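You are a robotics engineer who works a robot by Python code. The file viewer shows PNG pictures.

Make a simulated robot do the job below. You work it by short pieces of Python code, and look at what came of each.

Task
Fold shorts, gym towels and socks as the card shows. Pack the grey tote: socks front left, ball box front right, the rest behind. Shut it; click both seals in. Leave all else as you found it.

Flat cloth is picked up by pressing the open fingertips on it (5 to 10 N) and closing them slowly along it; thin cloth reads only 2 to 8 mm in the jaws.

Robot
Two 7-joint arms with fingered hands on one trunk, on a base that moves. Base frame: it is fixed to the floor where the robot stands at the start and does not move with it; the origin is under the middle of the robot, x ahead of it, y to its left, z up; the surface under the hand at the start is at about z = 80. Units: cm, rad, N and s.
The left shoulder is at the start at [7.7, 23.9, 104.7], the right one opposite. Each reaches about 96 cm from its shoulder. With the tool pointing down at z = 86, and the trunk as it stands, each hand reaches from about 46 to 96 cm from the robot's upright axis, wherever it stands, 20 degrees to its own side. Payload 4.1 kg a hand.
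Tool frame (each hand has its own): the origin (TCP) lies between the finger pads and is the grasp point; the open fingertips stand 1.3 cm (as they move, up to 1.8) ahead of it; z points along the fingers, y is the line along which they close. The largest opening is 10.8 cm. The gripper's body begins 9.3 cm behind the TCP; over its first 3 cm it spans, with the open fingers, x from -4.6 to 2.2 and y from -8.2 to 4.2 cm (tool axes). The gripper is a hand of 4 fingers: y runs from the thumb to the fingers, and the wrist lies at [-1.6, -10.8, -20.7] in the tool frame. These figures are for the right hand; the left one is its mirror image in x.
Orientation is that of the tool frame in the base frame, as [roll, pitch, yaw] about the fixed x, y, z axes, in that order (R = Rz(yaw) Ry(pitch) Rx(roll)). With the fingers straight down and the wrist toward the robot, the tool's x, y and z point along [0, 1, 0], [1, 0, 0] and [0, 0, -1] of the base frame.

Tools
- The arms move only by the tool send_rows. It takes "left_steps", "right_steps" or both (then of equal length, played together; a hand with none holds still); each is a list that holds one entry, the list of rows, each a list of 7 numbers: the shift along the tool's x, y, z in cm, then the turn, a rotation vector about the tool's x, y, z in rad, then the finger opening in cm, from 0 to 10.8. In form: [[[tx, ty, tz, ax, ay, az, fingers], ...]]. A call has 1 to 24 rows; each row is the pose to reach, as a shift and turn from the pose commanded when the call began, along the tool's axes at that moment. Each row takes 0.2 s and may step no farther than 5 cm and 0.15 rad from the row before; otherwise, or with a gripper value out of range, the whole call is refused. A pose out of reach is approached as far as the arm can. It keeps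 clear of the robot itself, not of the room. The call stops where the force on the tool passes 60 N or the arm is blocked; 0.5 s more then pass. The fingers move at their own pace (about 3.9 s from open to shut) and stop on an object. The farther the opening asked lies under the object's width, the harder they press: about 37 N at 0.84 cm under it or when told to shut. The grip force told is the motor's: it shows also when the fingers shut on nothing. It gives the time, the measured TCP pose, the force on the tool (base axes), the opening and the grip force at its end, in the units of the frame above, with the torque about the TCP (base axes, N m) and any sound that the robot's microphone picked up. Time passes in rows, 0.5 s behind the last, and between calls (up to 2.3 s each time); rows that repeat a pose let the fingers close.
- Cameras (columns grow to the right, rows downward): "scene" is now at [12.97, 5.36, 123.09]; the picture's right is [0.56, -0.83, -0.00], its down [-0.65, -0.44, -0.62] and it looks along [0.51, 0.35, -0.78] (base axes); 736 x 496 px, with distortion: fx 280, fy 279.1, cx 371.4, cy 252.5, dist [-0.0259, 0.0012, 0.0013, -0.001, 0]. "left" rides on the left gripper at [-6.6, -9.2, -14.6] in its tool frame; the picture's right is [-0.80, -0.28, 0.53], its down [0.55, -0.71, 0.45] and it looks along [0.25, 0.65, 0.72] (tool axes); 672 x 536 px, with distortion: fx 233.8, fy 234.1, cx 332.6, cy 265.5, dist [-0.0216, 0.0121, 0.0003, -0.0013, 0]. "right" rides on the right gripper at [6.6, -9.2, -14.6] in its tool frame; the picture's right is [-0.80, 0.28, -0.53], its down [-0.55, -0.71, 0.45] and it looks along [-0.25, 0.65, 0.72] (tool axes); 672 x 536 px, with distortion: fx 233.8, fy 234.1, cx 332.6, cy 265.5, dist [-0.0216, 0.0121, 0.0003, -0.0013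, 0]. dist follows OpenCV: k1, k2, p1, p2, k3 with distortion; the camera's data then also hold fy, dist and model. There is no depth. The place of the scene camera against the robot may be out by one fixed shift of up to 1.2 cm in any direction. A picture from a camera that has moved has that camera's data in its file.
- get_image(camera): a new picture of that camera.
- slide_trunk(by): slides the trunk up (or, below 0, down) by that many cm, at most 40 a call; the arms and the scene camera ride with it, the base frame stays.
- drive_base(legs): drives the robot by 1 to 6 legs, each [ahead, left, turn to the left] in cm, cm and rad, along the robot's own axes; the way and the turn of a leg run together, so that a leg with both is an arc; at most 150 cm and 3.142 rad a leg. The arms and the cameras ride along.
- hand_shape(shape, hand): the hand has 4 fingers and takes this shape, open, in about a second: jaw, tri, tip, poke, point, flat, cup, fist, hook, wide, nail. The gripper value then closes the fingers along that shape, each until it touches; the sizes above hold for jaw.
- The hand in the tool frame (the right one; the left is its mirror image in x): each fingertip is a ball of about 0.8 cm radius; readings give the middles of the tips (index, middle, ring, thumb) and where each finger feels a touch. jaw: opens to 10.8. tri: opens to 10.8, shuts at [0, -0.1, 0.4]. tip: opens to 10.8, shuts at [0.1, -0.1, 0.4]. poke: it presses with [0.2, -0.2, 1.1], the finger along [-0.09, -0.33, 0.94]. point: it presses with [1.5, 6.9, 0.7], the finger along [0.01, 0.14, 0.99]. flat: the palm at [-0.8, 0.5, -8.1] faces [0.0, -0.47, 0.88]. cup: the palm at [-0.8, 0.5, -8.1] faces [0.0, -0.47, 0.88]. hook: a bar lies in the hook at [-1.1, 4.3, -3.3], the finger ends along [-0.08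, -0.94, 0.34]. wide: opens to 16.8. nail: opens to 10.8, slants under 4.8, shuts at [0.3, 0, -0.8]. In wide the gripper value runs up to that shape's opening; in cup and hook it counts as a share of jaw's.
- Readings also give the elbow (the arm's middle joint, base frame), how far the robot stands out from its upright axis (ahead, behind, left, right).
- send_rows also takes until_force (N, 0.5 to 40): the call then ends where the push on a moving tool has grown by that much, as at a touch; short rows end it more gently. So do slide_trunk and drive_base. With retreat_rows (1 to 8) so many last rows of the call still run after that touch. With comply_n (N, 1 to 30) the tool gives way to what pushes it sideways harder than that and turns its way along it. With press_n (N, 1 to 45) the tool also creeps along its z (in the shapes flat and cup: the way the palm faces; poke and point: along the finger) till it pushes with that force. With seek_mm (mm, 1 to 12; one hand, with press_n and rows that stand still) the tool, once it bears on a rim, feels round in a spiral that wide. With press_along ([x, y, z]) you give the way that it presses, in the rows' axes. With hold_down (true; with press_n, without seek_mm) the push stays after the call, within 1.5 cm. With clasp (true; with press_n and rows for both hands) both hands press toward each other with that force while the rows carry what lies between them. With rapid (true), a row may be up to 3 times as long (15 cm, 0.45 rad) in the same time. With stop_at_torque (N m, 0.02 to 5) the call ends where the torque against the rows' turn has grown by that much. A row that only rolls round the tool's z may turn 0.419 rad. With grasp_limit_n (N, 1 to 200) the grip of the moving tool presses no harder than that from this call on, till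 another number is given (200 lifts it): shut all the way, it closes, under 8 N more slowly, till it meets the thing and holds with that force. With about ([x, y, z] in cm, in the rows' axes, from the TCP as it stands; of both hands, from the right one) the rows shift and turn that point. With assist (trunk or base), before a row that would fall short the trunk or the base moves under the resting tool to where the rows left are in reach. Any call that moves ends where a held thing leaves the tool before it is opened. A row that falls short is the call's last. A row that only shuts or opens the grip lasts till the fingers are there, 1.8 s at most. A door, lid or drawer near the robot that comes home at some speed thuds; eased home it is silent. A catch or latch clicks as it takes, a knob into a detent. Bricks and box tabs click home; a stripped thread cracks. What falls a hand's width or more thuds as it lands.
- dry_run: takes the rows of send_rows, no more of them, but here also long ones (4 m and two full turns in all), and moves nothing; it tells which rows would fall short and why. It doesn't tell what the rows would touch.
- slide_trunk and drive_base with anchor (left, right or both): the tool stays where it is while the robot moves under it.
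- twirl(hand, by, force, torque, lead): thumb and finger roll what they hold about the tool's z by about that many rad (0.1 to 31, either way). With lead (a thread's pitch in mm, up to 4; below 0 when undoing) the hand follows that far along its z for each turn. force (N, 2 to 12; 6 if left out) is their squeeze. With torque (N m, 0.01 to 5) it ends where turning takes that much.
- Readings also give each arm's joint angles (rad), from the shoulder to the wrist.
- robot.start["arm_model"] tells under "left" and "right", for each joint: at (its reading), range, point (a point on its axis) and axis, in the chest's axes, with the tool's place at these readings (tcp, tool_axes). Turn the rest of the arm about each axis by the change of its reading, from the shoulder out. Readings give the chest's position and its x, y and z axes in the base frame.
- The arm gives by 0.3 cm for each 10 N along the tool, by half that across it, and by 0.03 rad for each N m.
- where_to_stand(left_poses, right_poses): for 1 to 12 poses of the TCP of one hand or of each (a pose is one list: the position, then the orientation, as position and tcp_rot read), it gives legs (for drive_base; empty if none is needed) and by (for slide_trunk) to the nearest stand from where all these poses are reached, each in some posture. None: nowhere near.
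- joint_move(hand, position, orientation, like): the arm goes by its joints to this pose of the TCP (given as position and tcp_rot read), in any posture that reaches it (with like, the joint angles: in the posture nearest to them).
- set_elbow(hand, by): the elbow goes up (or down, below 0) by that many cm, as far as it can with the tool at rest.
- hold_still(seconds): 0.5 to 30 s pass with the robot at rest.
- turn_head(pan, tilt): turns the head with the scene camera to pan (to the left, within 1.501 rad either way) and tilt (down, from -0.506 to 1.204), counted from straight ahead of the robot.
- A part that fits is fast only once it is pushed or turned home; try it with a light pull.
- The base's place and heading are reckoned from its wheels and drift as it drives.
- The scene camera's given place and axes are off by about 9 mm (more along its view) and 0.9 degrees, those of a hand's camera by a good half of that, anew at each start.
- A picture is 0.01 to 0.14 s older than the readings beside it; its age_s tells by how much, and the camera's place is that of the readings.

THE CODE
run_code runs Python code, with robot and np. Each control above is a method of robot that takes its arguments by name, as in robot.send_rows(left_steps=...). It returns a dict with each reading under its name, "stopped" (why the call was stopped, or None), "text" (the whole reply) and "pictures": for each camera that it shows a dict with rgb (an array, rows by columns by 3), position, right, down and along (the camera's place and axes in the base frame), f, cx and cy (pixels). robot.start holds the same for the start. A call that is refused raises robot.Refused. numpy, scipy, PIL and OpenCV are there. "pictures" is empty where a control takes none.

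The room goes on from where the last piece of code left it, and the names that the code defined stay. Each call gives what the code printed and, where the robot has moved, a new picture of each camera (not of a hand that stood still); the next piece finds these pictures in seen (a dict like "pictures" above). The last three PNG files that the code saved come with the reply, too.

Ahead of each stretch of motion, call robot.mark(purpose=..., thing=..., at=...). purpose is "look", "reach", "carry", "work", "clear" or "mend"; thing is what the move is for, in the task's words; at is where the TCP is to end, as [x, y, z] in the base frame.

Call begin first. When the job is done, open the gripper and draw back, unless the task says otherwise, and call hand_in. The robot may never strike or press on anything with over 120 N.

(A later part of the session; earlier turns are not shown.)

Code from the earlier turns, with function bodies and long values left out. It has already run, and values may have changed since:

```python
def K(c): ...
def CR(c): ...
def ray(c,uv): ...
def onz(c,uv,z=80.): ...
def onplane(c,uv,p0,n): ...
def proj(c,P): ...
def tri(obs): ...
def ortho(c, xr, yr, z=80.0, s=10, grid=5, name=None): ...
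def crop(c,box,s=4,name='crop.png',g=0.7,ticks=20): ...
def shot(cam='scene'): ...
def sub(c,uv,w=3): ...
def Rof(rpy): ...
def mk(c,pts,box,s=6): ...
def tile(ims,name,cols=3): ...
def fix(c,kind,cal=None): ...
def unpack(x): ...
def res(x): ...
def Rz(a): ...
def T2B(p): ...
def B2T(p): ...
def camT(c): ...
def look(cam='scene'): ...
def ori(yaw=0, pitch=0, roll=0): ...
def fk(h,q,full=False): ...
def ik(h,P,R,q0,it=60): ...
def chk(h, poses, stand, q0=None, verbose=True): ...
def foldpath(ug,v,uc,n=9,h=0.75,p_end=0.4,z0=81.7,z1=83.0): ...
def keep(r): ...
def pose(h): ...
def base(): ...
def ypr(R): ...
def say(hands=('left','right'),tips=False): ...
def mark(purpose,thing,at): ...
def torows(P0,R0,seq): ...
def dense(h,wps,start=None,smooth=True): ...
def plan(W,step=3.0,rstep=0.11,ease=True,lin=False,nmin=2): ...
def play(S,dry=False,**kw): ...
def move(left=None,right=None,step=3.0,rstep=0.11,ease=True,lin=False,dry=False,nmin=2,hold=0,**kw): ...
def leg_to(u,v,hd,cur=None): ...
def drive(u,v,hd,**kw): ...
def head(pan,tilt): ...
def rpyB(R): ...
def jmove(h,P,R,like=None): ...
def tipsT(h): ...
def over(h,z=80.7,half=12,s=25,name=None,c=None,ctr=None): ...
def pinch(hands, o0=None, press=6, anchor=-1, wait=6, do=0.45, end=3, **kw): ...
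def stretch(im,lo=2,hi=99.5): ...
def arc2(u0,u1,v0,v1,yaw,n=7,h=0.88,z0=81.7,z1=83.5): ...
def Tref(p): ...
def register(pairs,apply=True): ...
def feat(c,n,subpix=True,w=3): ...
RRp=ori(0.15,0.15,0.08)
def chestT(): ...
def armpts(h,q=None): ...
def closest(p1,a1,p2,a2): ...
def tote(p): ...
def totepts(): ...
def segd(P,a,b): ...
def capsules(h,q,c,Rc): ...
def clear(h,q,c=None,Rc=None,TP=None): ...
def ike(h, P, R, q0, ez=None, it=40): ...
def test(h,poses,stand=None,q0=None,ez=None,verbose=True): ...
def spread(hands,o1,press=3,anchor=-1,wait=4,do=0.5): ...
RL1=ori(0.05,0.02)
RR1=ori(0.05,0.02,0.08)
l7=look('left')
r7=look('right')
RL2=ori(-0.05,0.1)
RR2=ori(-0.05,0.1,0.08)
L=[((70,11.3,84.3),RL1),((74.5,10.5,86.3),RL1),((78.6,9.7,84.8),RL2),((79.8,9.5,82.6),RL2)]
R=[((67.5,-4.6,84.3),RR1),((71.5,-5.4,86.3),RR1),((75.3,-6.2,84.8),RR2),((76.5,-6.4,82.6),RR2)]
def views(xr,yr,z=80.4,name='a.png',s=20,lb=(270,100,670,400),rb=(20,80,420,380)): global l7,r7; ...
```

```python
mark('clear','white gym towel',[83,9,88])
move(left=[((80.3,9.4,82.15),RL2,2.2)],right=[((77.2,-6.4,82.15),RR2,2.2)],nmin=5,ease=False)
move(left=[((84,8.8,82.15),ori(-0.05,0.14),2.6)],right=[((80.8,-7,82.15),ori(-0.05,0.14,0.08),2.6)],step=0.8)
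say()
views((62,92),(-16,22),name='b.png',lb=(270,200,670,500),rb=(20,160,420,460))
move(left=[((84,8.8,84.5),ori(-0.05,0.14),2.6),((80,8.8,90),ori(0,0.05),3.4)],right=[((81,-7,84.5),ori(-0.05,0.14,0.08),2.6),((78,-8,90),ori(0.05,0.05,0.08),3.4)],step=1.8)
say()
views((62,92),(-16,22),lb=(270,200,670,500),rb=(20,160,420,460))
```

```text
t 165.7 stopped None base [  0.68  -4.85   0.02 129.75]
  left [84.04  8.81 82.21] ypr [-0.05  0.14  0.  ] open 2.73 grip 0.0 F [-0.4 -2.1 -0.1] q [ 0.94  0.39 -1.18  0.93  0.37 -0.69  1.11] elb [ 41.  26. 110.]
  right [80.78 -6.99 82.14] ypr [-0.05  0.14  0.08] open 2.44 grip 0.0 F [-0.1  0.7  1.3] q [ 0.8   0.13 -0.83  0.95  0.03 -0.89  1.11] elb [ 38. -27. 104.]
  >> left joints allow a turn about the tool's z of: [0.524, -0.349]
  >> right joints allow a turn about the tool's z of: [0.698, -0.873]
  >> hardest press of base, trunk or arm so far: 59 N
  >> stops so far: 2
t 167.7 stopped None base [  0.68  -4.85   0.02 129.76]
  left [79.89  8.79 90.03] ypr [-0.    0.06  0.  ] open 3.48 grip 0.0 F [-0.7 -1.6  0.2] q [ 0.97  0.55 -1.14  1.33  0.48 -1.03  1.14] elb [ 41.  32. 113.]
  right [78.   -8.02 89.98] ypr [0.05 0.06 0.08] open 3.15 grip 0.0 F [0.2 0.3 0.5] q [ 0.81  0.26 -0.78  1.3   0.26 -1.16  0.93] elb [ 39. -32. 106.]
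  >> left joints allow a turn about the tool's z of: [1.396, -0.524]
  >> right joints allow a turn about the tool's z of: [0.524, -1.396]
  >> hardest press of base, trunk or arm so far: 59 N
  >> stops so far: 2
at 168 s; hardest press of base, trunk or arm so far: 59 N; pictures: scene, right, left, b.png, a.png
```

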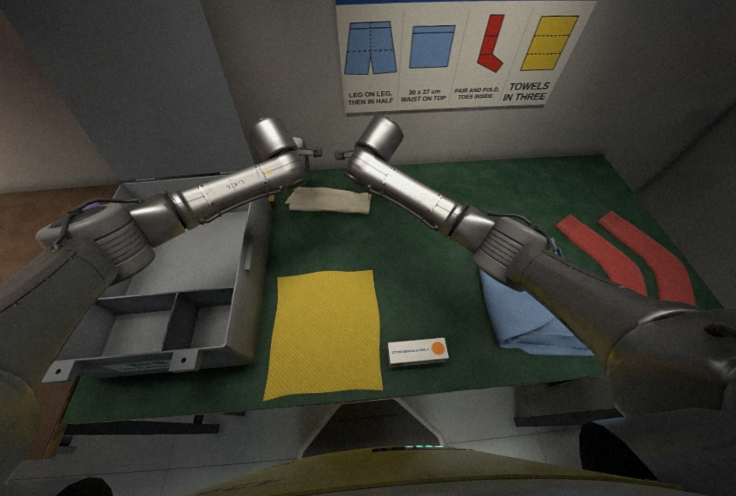

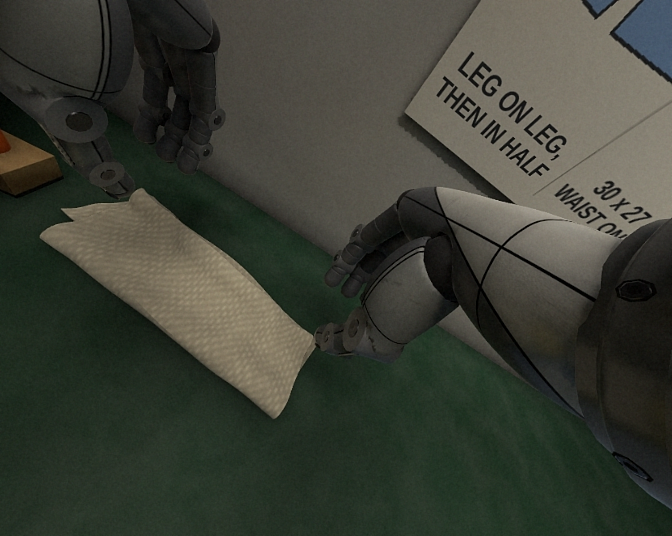

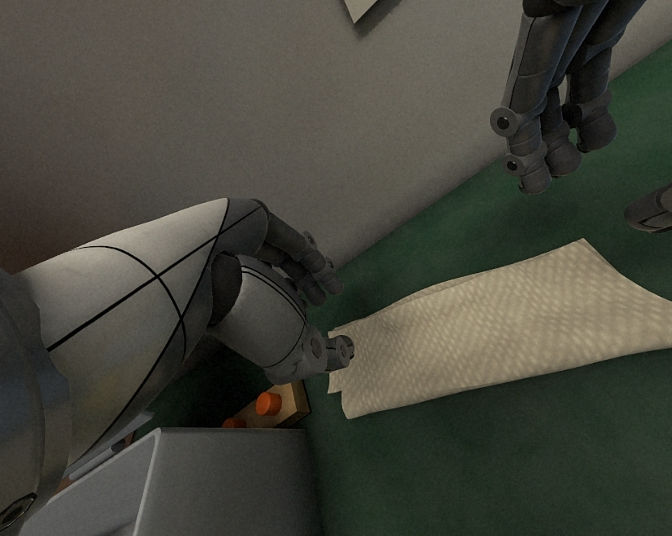

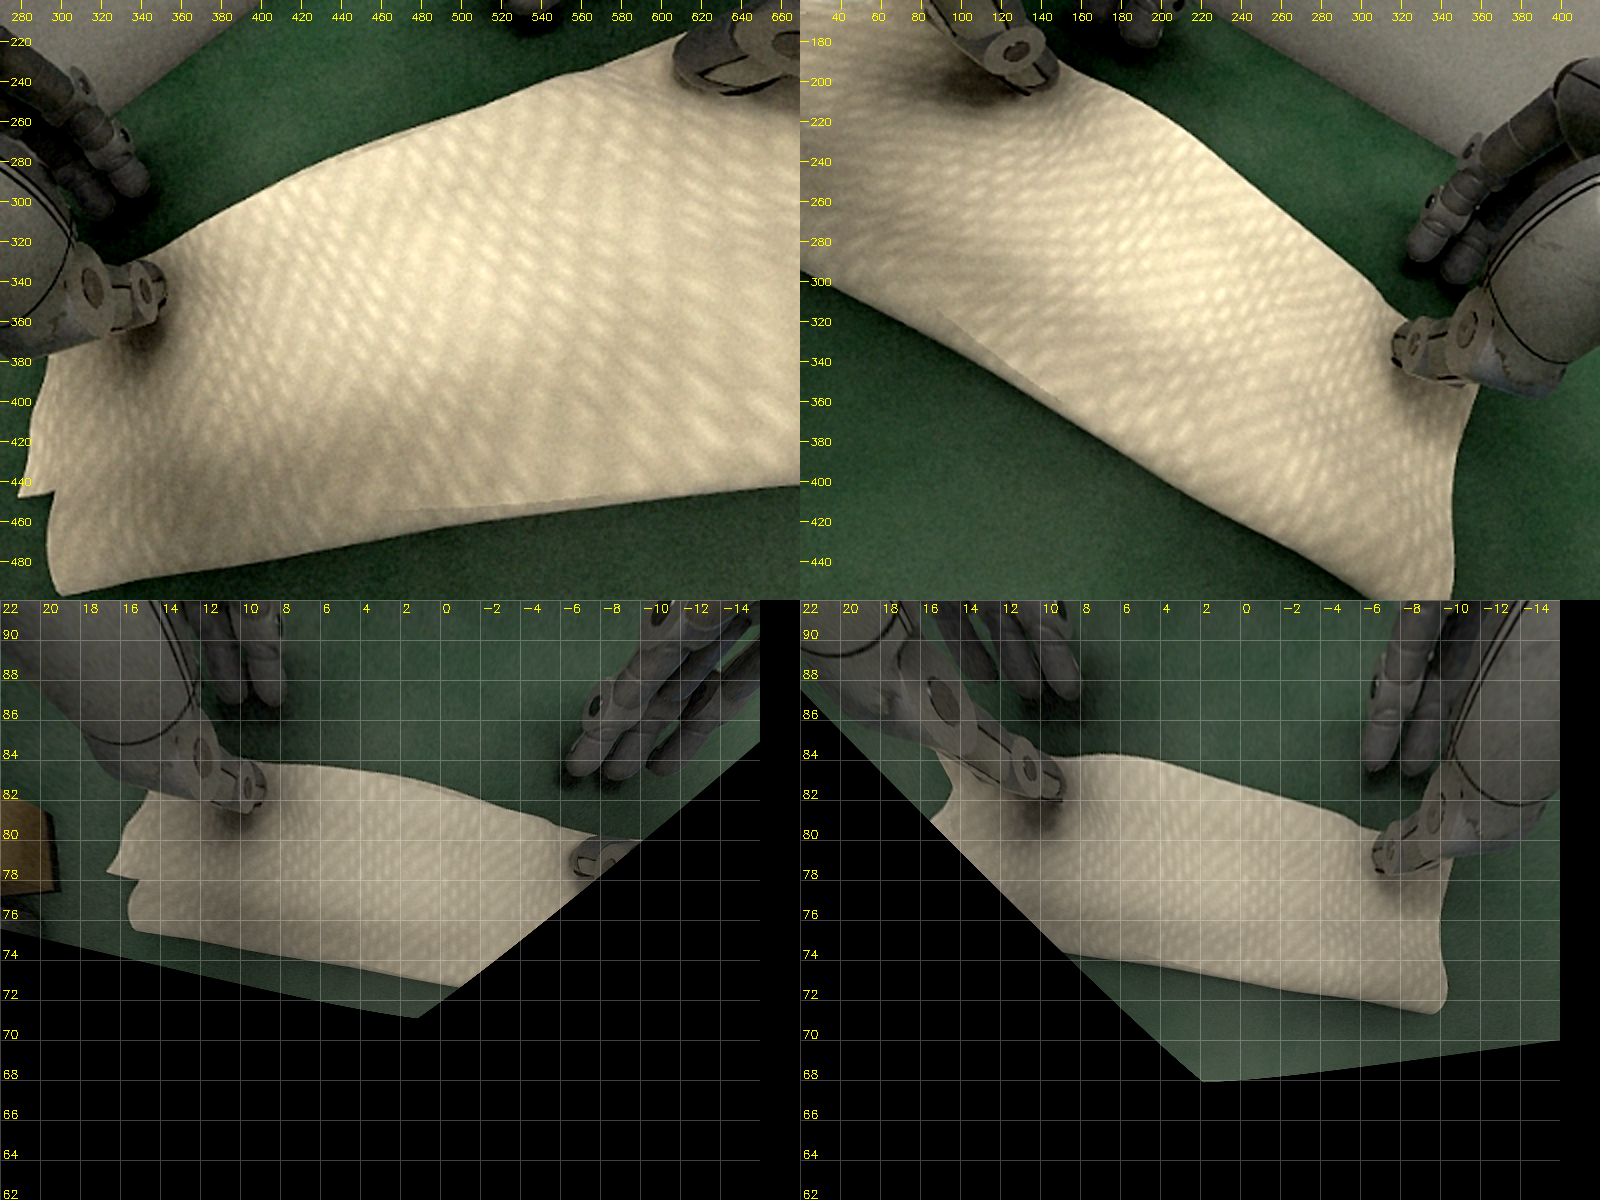

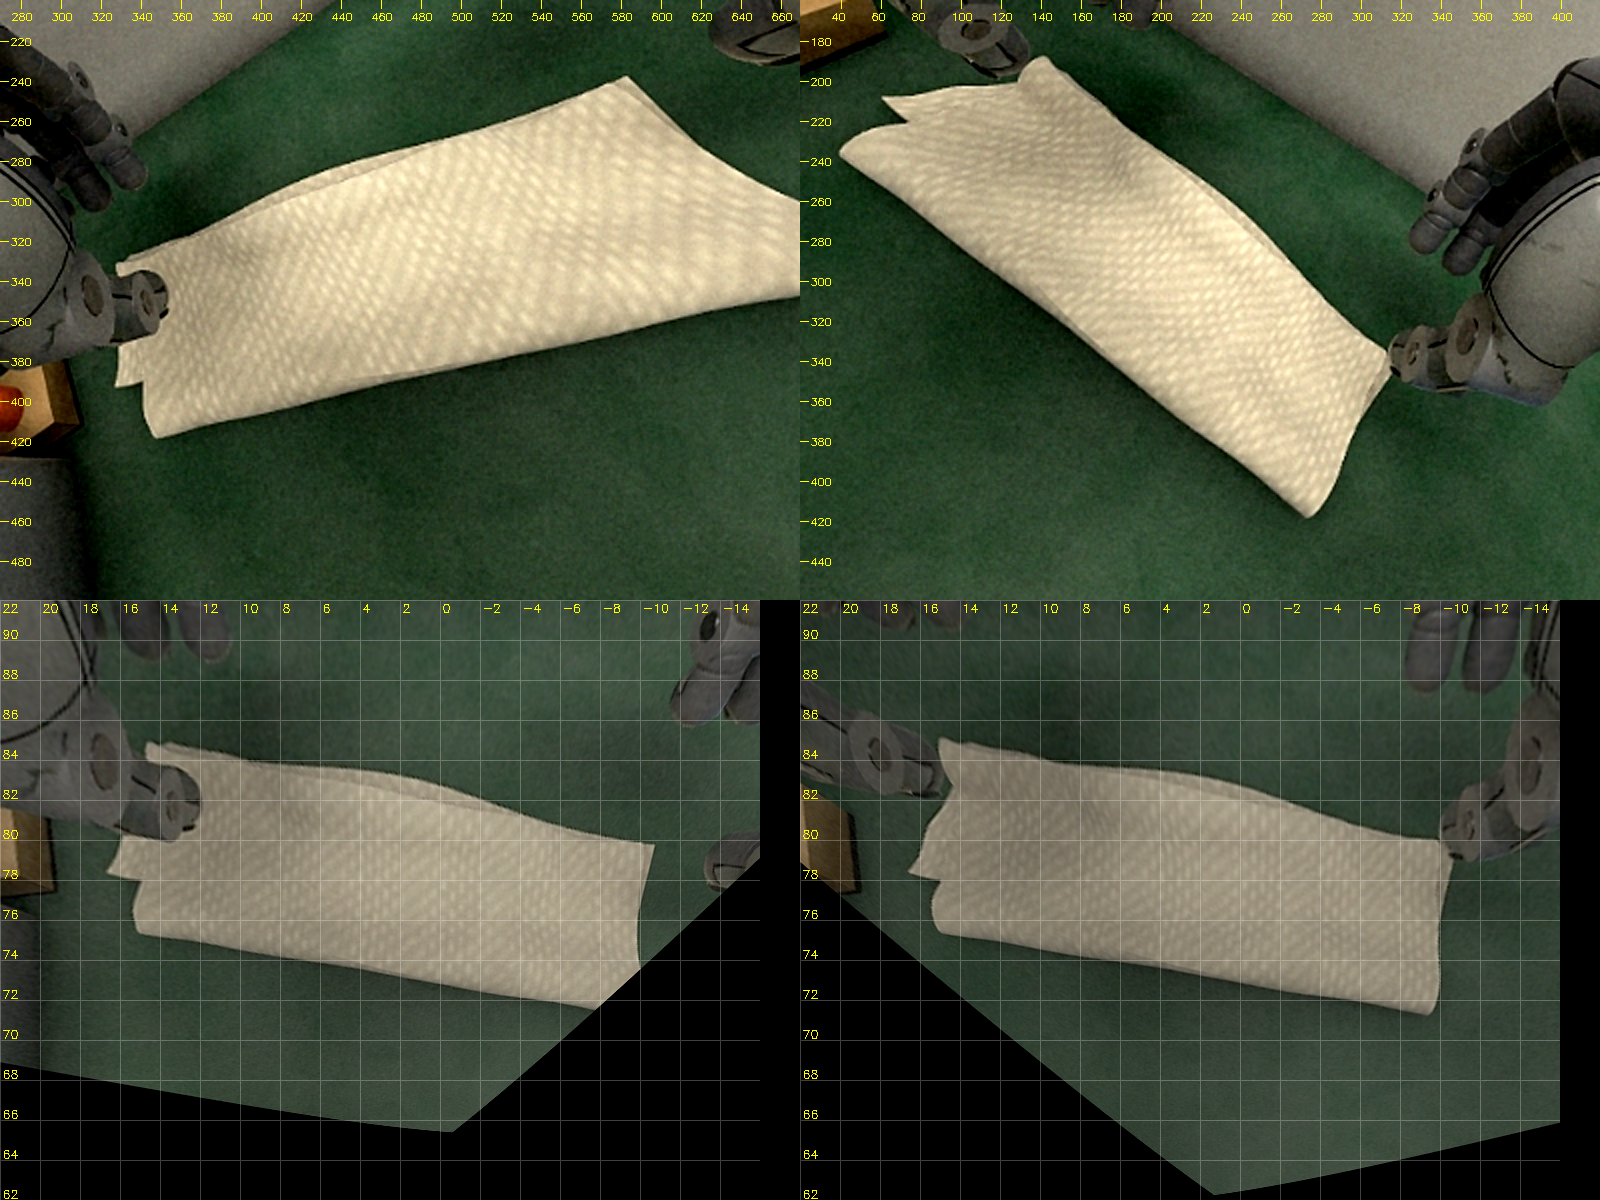

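```python
mark('reach','yellow gym towel',[25.6,11.8,85])
drive(-29,-5,0)
RL1=ori(0.0,0.02); RR1=ori(0.05,0.02,0.08)
L=[((36,11,90),RL1,3.8),((25.6,11.8,85),RL1,3.8)]; R=[((35,-5.5,90),RR1,3.8),((25.5,-4.7,85),RR1,3.8)]
test('left',L); test('right',R)
move(left=L,right=R,step=3)
say()
s9=look()
tile([over('left',z=80.15,half=11,s=28),over('right',z=80.15,half=11,s=28)],'a.png',2)
```

```text
left [36. 11. 90.] err 0.0 margin 0.66 j3 elbow [  5.  40. 111.] clear palm 4.0 fore 12.6
left [25.6 11.8 85. ] err 0.0 margin 0.46 j3 elbow [ -2.  43. 108.] clear palm 4.1 fore 16.9
right [35.  -5.5 90. ] err 0.0 margin 0.59 j5 elbow [  2. -33. 101.] clear elbow 11.8 fore 13.7
right [25.5 -4.7 85. ] err 0.0 margin 0.56 j5 elbow [ -5. -35.  96.] clear elbow 7.2 fore 9.1
t 173.7 stopped None base [-30.17  -4.83  -0.01 129.75]
  left [25.6  11.8  84.98] ypr [ 0.    0.02 -0.  ] open 3.82 grip 0.1 F [-0.1 -0.6  0.3] q [ 0.55  0.82 -1.17  2.06  0.14 -1.32  1.41] elb [ -2.  43. 107.]
  right [25.45 -4.62 85.02] ypr [0.05 0.02 0.08] open 3.61 grip 0.1 F [-0.2  0.9 -0.1] q [ 0.43  0.26 -0.96  1.84 -0.05 -1.45  1.1 ] elb [ -5. -35.  96.]
  >> left joints allow a turn about the tool's z of: [1.222, -0.524]
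  >> right joints allow a turn about the tool's z of: [0.524, -4.538]
  >> hardest press of base, trunk or arm so far: 59 N
  >> stops so far: 2
at 174 s; hardest press of base, trunk or arm so far: 59 N; pictures: scene, right, left, a.png
```

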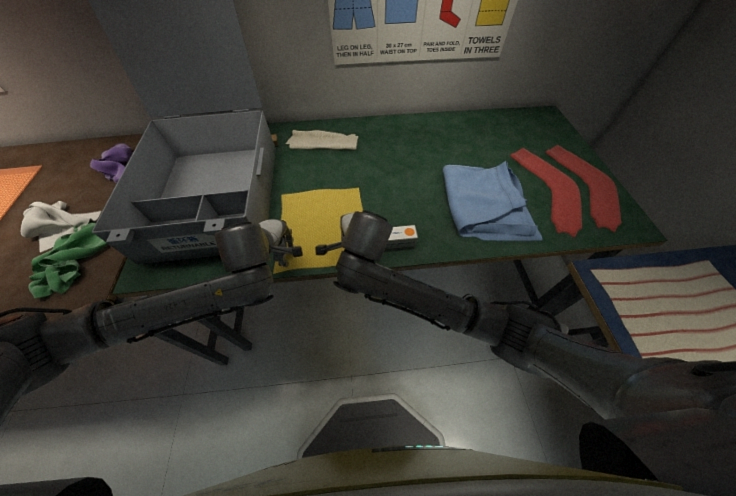

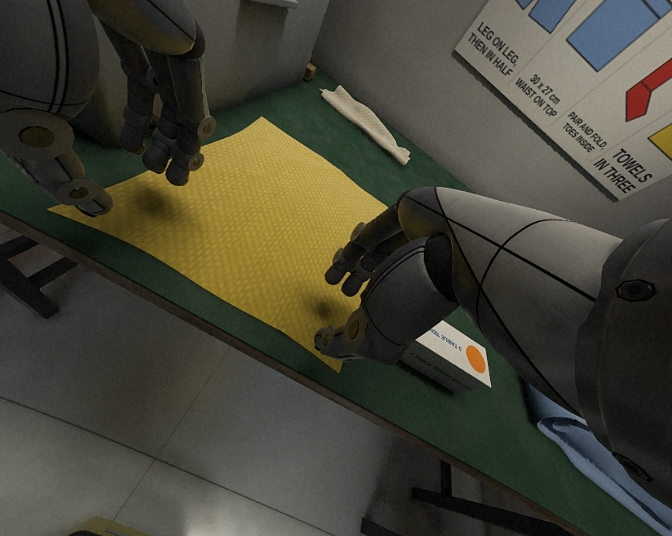

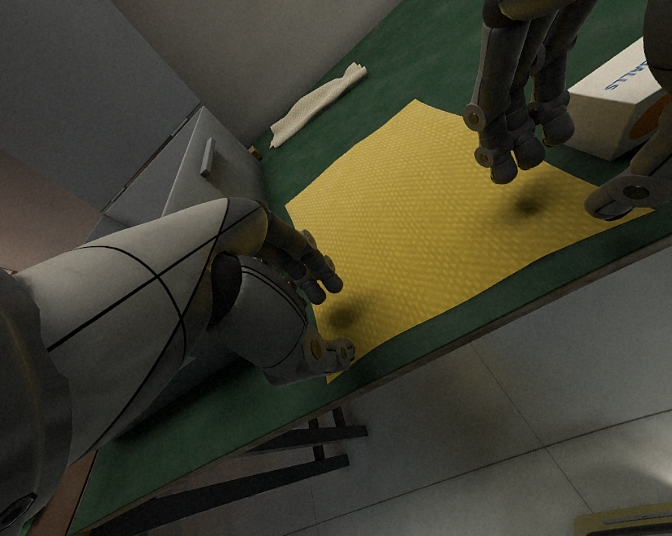

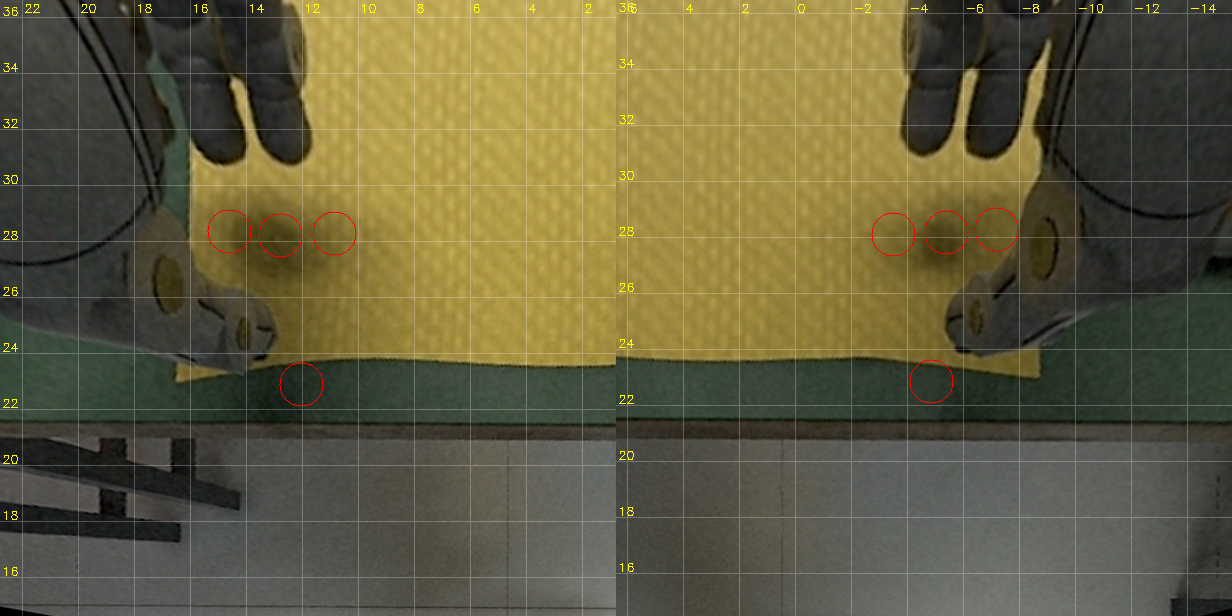

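```python
move(left=[((26.15,12.2,81.9),RL1)],right=[((26.0,-4.6,81.9),RR1)],step=1.5)
mark('work','yellow gym towel',[24.6,12.2,81.3])
pinch(('left','right'),anchor=-1,press=7,do=0.4,wait=5)
say(tips=True)
views((18,54),(-14,22),z=80.2,s=17,lb=(270,80,670,380),rb=(20,80,420,380))
```

```text
t 178.8 stopped stopped in row 15 (left hand): the held thing left the tool; the commanded pose is now the measured one base [-30.18  -4.83  -0.01 129.79]
  left [24.86 12.11 81.32] ypr [-0.    0.03 -0.  ] open 0.0 grip 0.0 F [ 0.2 -1.4  3.6] q [ 0.49  0.79 -1.19  1.99  0.05 -1.24  1.43] elb [ -4.  43. 106.]
    tips [[-0.85, 1.06, 0.52], [1.03, 0.0, 0.31], [2.63, 0.07, 0.07], [-0.19, -0.07, 0.17]]
  right [24.6  -4.64 81.27] ypr [0.05 0.03 0.08] open 0.31 grip 37.3 F [0.5 1.4 3.3] q [ 0.38  0.25 -0.98  1.77 -0.11 -1.35  1.12] elb [ -7. -35.  95.]
    tips [[1.01, 1.07, 0.36], [-1.07, 0.85, 0.27], [-2.71, 0.52, -0.01], [0.28, 0.18, -0.08]]
  >> left_mean force: [0.93, 0.18, 9.0]
  >> right_mean force: [2.27, 0.46, 8.0]
  >> left joints allow a turn about the tool's z of: [1.571, -0.524]
  >> right joints allow a turn about the tool's z of: [0.524, -4.538]
  >> hardest press of base, trunk or arm so far: 59 N
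  >> stops so far: 2
  >> stopped in row 15 (left hand): the held thing left the tool; the commanded pose is now the measured one
at 179 s; hardest press of base, trunk or arm so far: 59 N; pictures: scene, right, left, a.png
```

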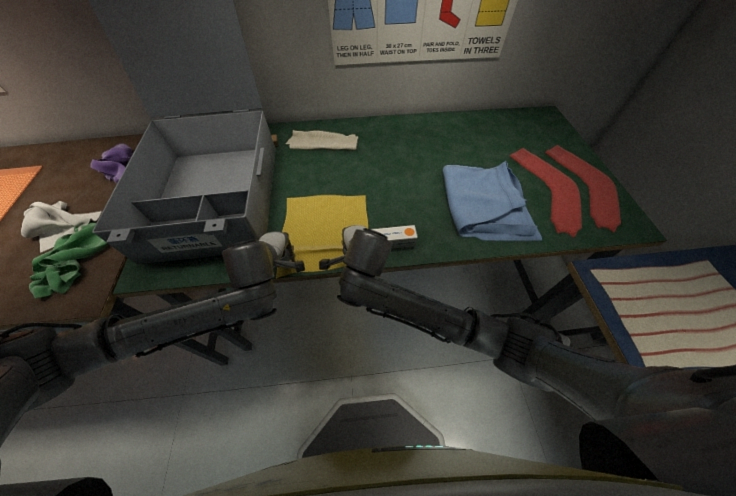

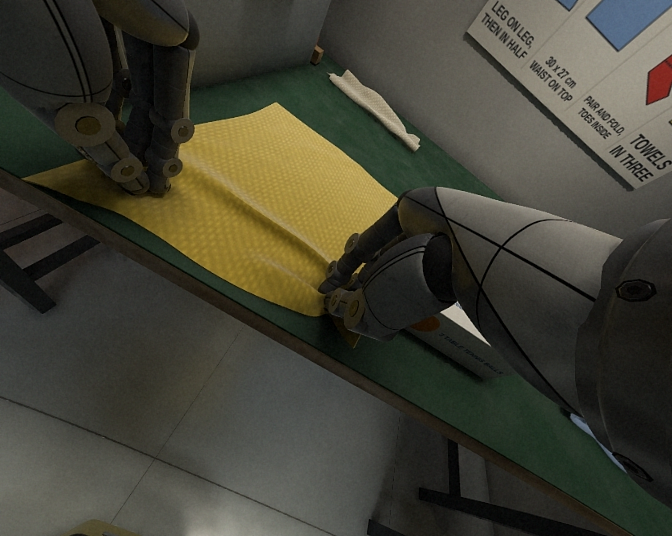

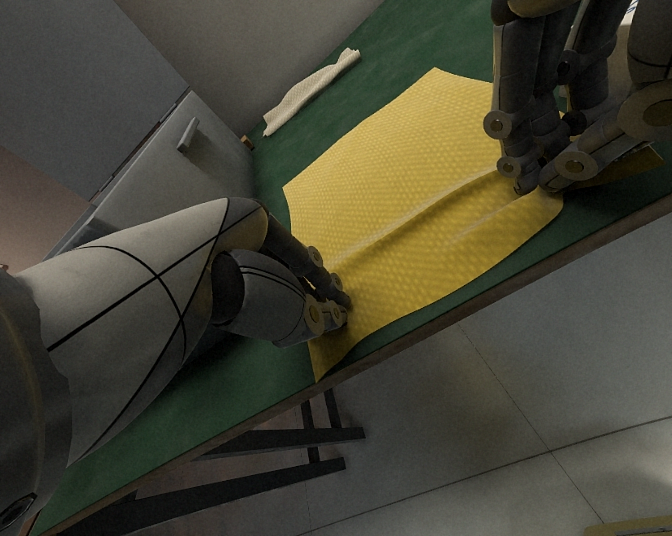

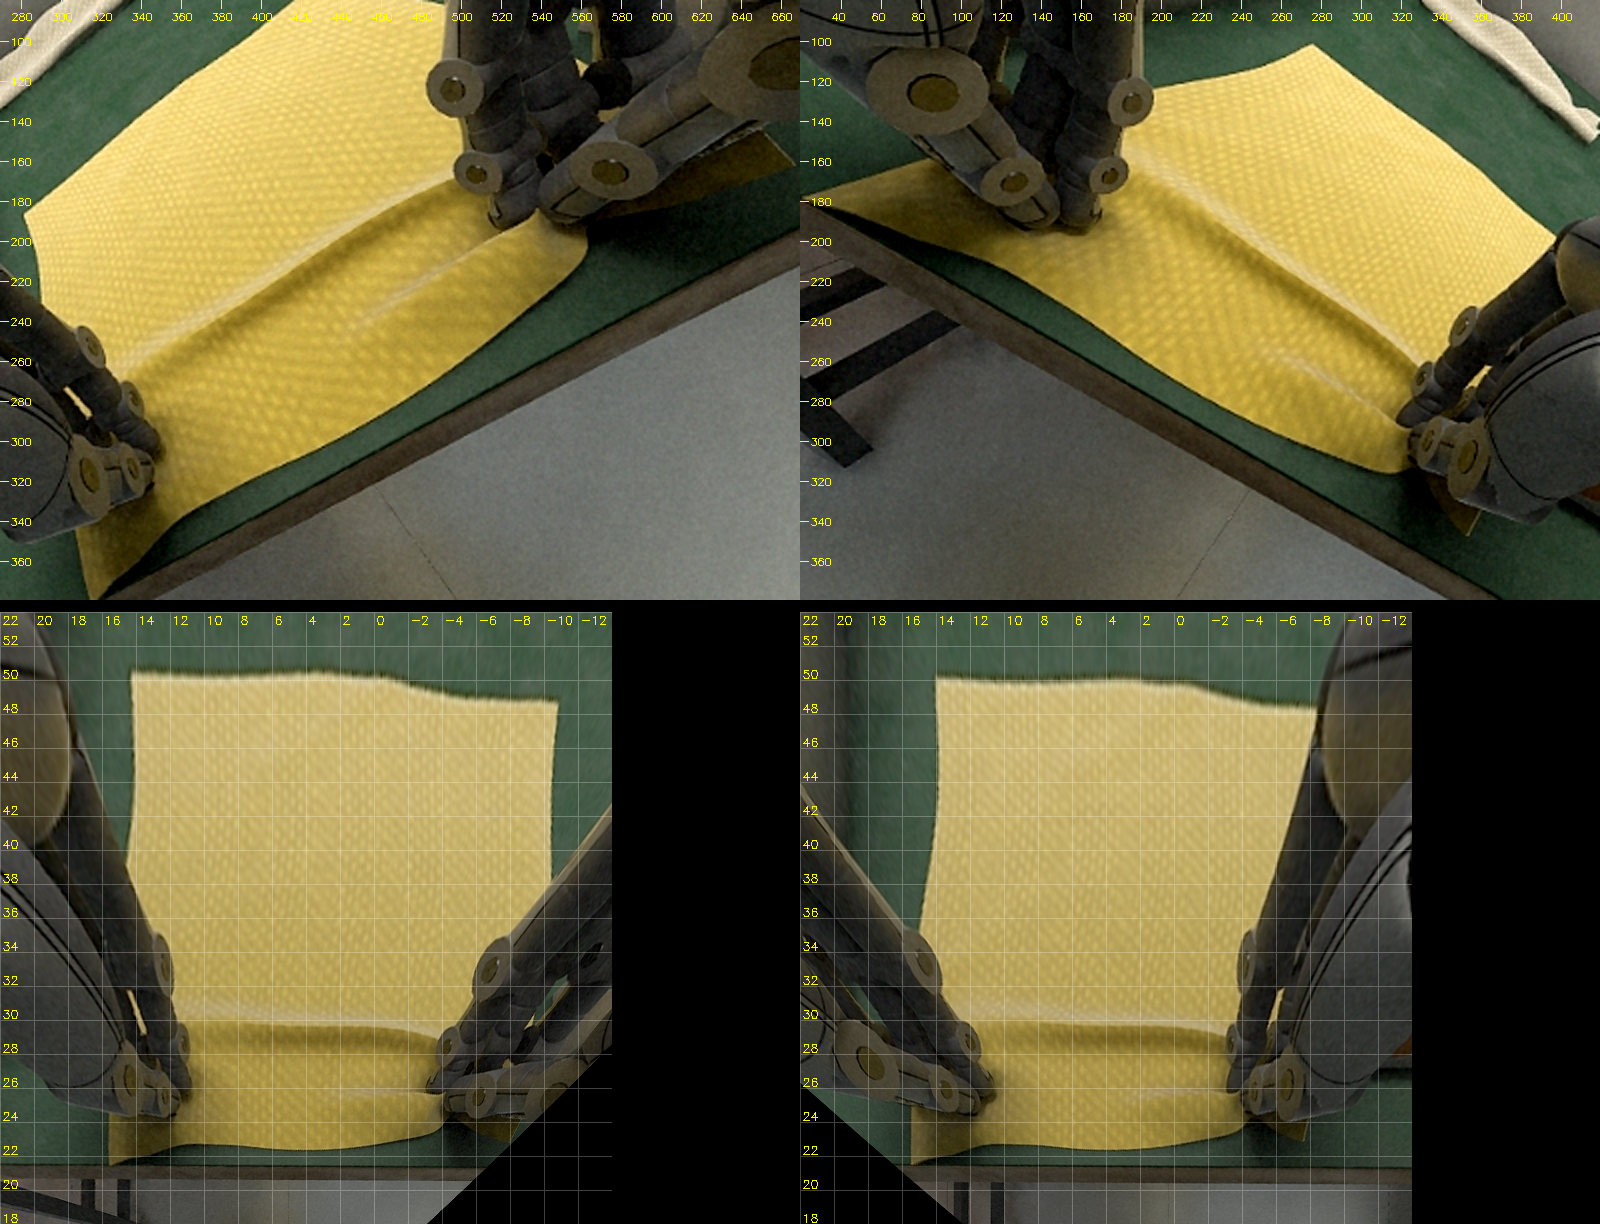

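```python
RL1=ori(-0.02,0.02,-0.08)
mark('mend','yellow gym towel',[25.2,11.8,81.3])
move(left=[((25.0,12.1,82.8),RL1,1.0),((26.1,11.8,82.8),RL1,4.6)],nmin=9,ease=False)
move(left=[((26.1,11.8,81.9),RL1,4.6)],step=1.0)
pinch(('left',),anchor=-0.4,press=7,do=0.4,wait=5)
say(tips=True)
views((18,54),(-14,22),z=80.2,s=17,lb=(270,80,670,380),rb=(20,80,420,380))
```

```text
t 189.6 stopped None base [-30.17  -4.83  -0.01 129.81]
  left [25.38 11.68 81.16] ypr [-0.03  0.03 -0.08] open 0.44 grip 37.1 F [-0.2 -1.4  8.1] q [ 0.46  0.81 -1.15  1.97  0.08 -1.13  1.41] elb [ -5.  43. 106.]
    tips [[-0.97, 1.04, 0.42], [1.03, 0.78, 0.16], [2.78, 0.58, 0.04], [-0.28, -0.1, 0.0]]
  right [24.57 -4.64 81.3 ] ypr [0.05 0.03 0.08] open 0.16 grip 36.9 F [0.4 1.3 3.7] q [ 0.38  0.25 -0.98  1.77 -0.11 -1.35  1.12] elb [ -7. -35.  95.]
    tips [[1.05, 1.09, 0.49], [-1.19, 0.68, 0.34], [-2.69, 0.26, 0.03], [0.32, 0.28, -0.12]]
  >> left_mean force: [-0.17, -1.56, 8.15]
  >> left_touch: [[-0.65, 1.22, 1.27], -, -, -]
  >> right_mean force: [0.3, 1.16, 3.69]
  >> left joints allow a turn about the tool's z of: [6.283, -0.698]
  >> hardest press of base, trunk or arm so far: 59 N
  >> stops so far: 2
at 190 s; hardest press of base, trunk or arm so far: 59 N; pictures: scene, left, a.png
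```

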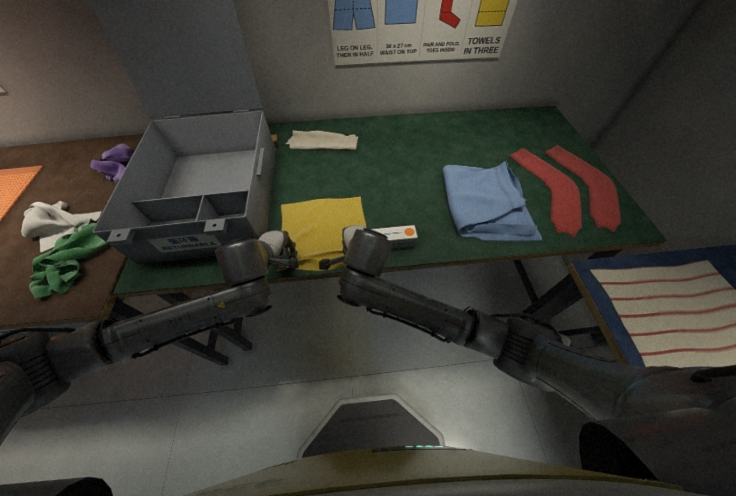

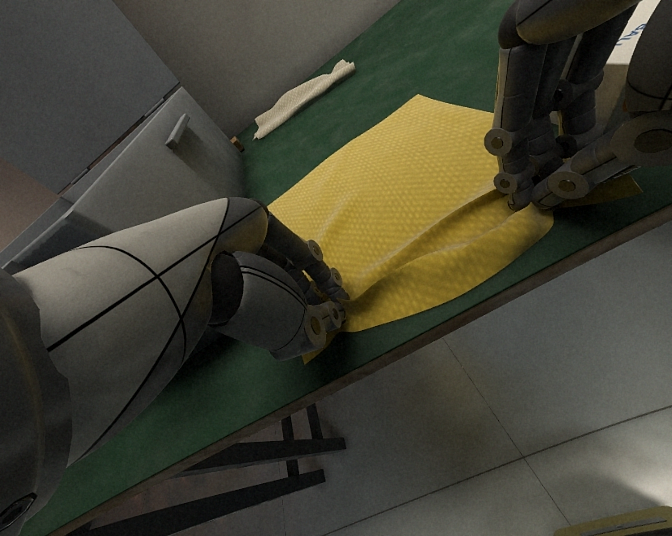

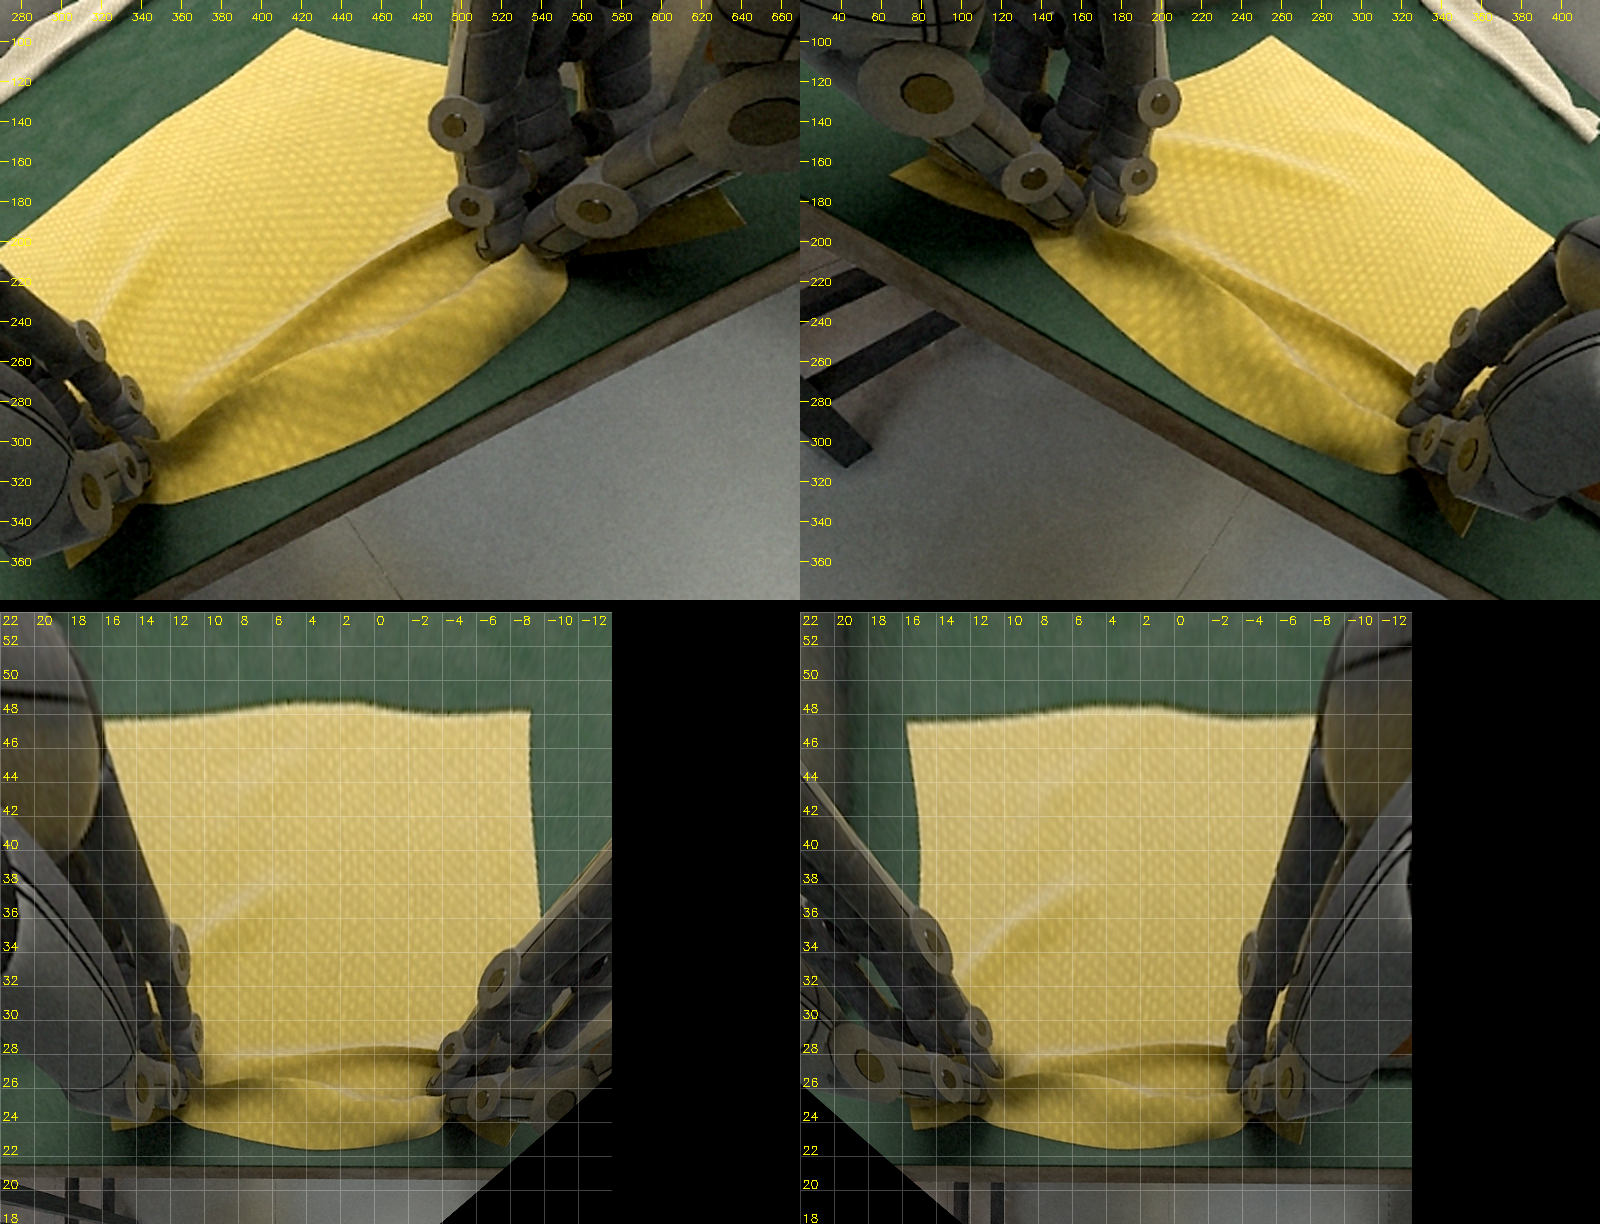

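```python
RL2=ori(-0.02,0.15,-0.08); RR2=ori(0.05,0.15,0.08)
mark('work','yellow gym towel',[30.3,11.8,82.2])
move(left=[((25.5,11.7,84),RL1),((27.5,11.8,85.2),RL1),((29.6,11.8,84),RL2),((30.3,11.8,82.6),RL2)],
     right=[((24.9,-4.7,84.3),RR1),((27.6,-4.7,85.8),RR1),((30.1,-4.7,84.3),RR2),((30.9,-4.7,82.5),RR2)],step=1.3)
say()
views((20,52),(-14,22),z=80.3,s=19,name='b.png')
move(left=[((29.6,11.8,82.05),RL2,2.6)],right=[((30.6,-4.7,82.0),RR2,2.2)],nmin=6,ease=False)
say(tips=True)
views((20,52),(-14,22),z=80.3,s=19)
```

```text
t 192.3 stopped None base [-30.17  -4.83  -0.01 129.85]
  left [30.3  11.81 82.23] ypr [-0.02  0.14 -0.08] open 0.26 grip 36.8 F [-1.1 -1.6 -0.5] q [ 0.49  0.77 -1.12  1.87 -0.01 -1.05  1.43] elb [ -4.  42. 105.]
  right [30.91 -4.72 82.39] ypr [0.05 0.15 0.08] open 0.13 grip 37.4 F [-0.4  1.2  1.7] q [ 0.45  0.24 -0.96  1.64 -0.16 -1.21  1.13] elb [ -5. -34.  97.]
  >> left joints allow a turn about the tool's z of: [6.109, -0.698]
  >> right joints allow a turn about the tool's z of: [0.524, -1.396]
  >> hardest press of base, trunk or arm so far: 59 N
  >> stops so far: 2
t 194.0 stopped None base [-30.17  -4.83  -0.01 129.85]
  left [29.58 11.87 82.09] ypr [-0.02  0.15 -0.07] open 2.44 grip 0.2 F [ 0.4 -1.5  0.3] q [ 0.47  0.77 -1.12  1.88 -0.04 -1.06  1.43] elb [ -4.  42. 105.]
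    tips [[-0.91, 1.99, 0.35], [0.97, 2.0, 0.41], [2.73, 2.11, -0.06], [0.09, -2.11, 0.34]]
  right [30.66 -4.68 81.95] ypr [0.05 0.16 0.08] open 2.0 grip 0.1 F [0.  0.8 1.7] q [ 0.44  0.24 -0.96  1.64 -0.18 -1.19  1.14] elb [ -5. -34.  96.]
    tips [[0.82, 1.73, 0.49], [-0.95, 1.88, 0.37], [-2.77, 1.9, -0.05], [-0.14, -1.96, 0.34]]
  >> left joints allow a turn about the tool's z of: [6.109, -0.698]
  >> right joints allow a turn about the tool's z of: [0.524, -1.396]
  >> hardest press of base, trunk or arm so far: 59 N
  >> stops so far: 2
at 194 s; hardest press of base, trunk or arm so far: 59 N; pictures: scene, right, left, b.png, a.png
```

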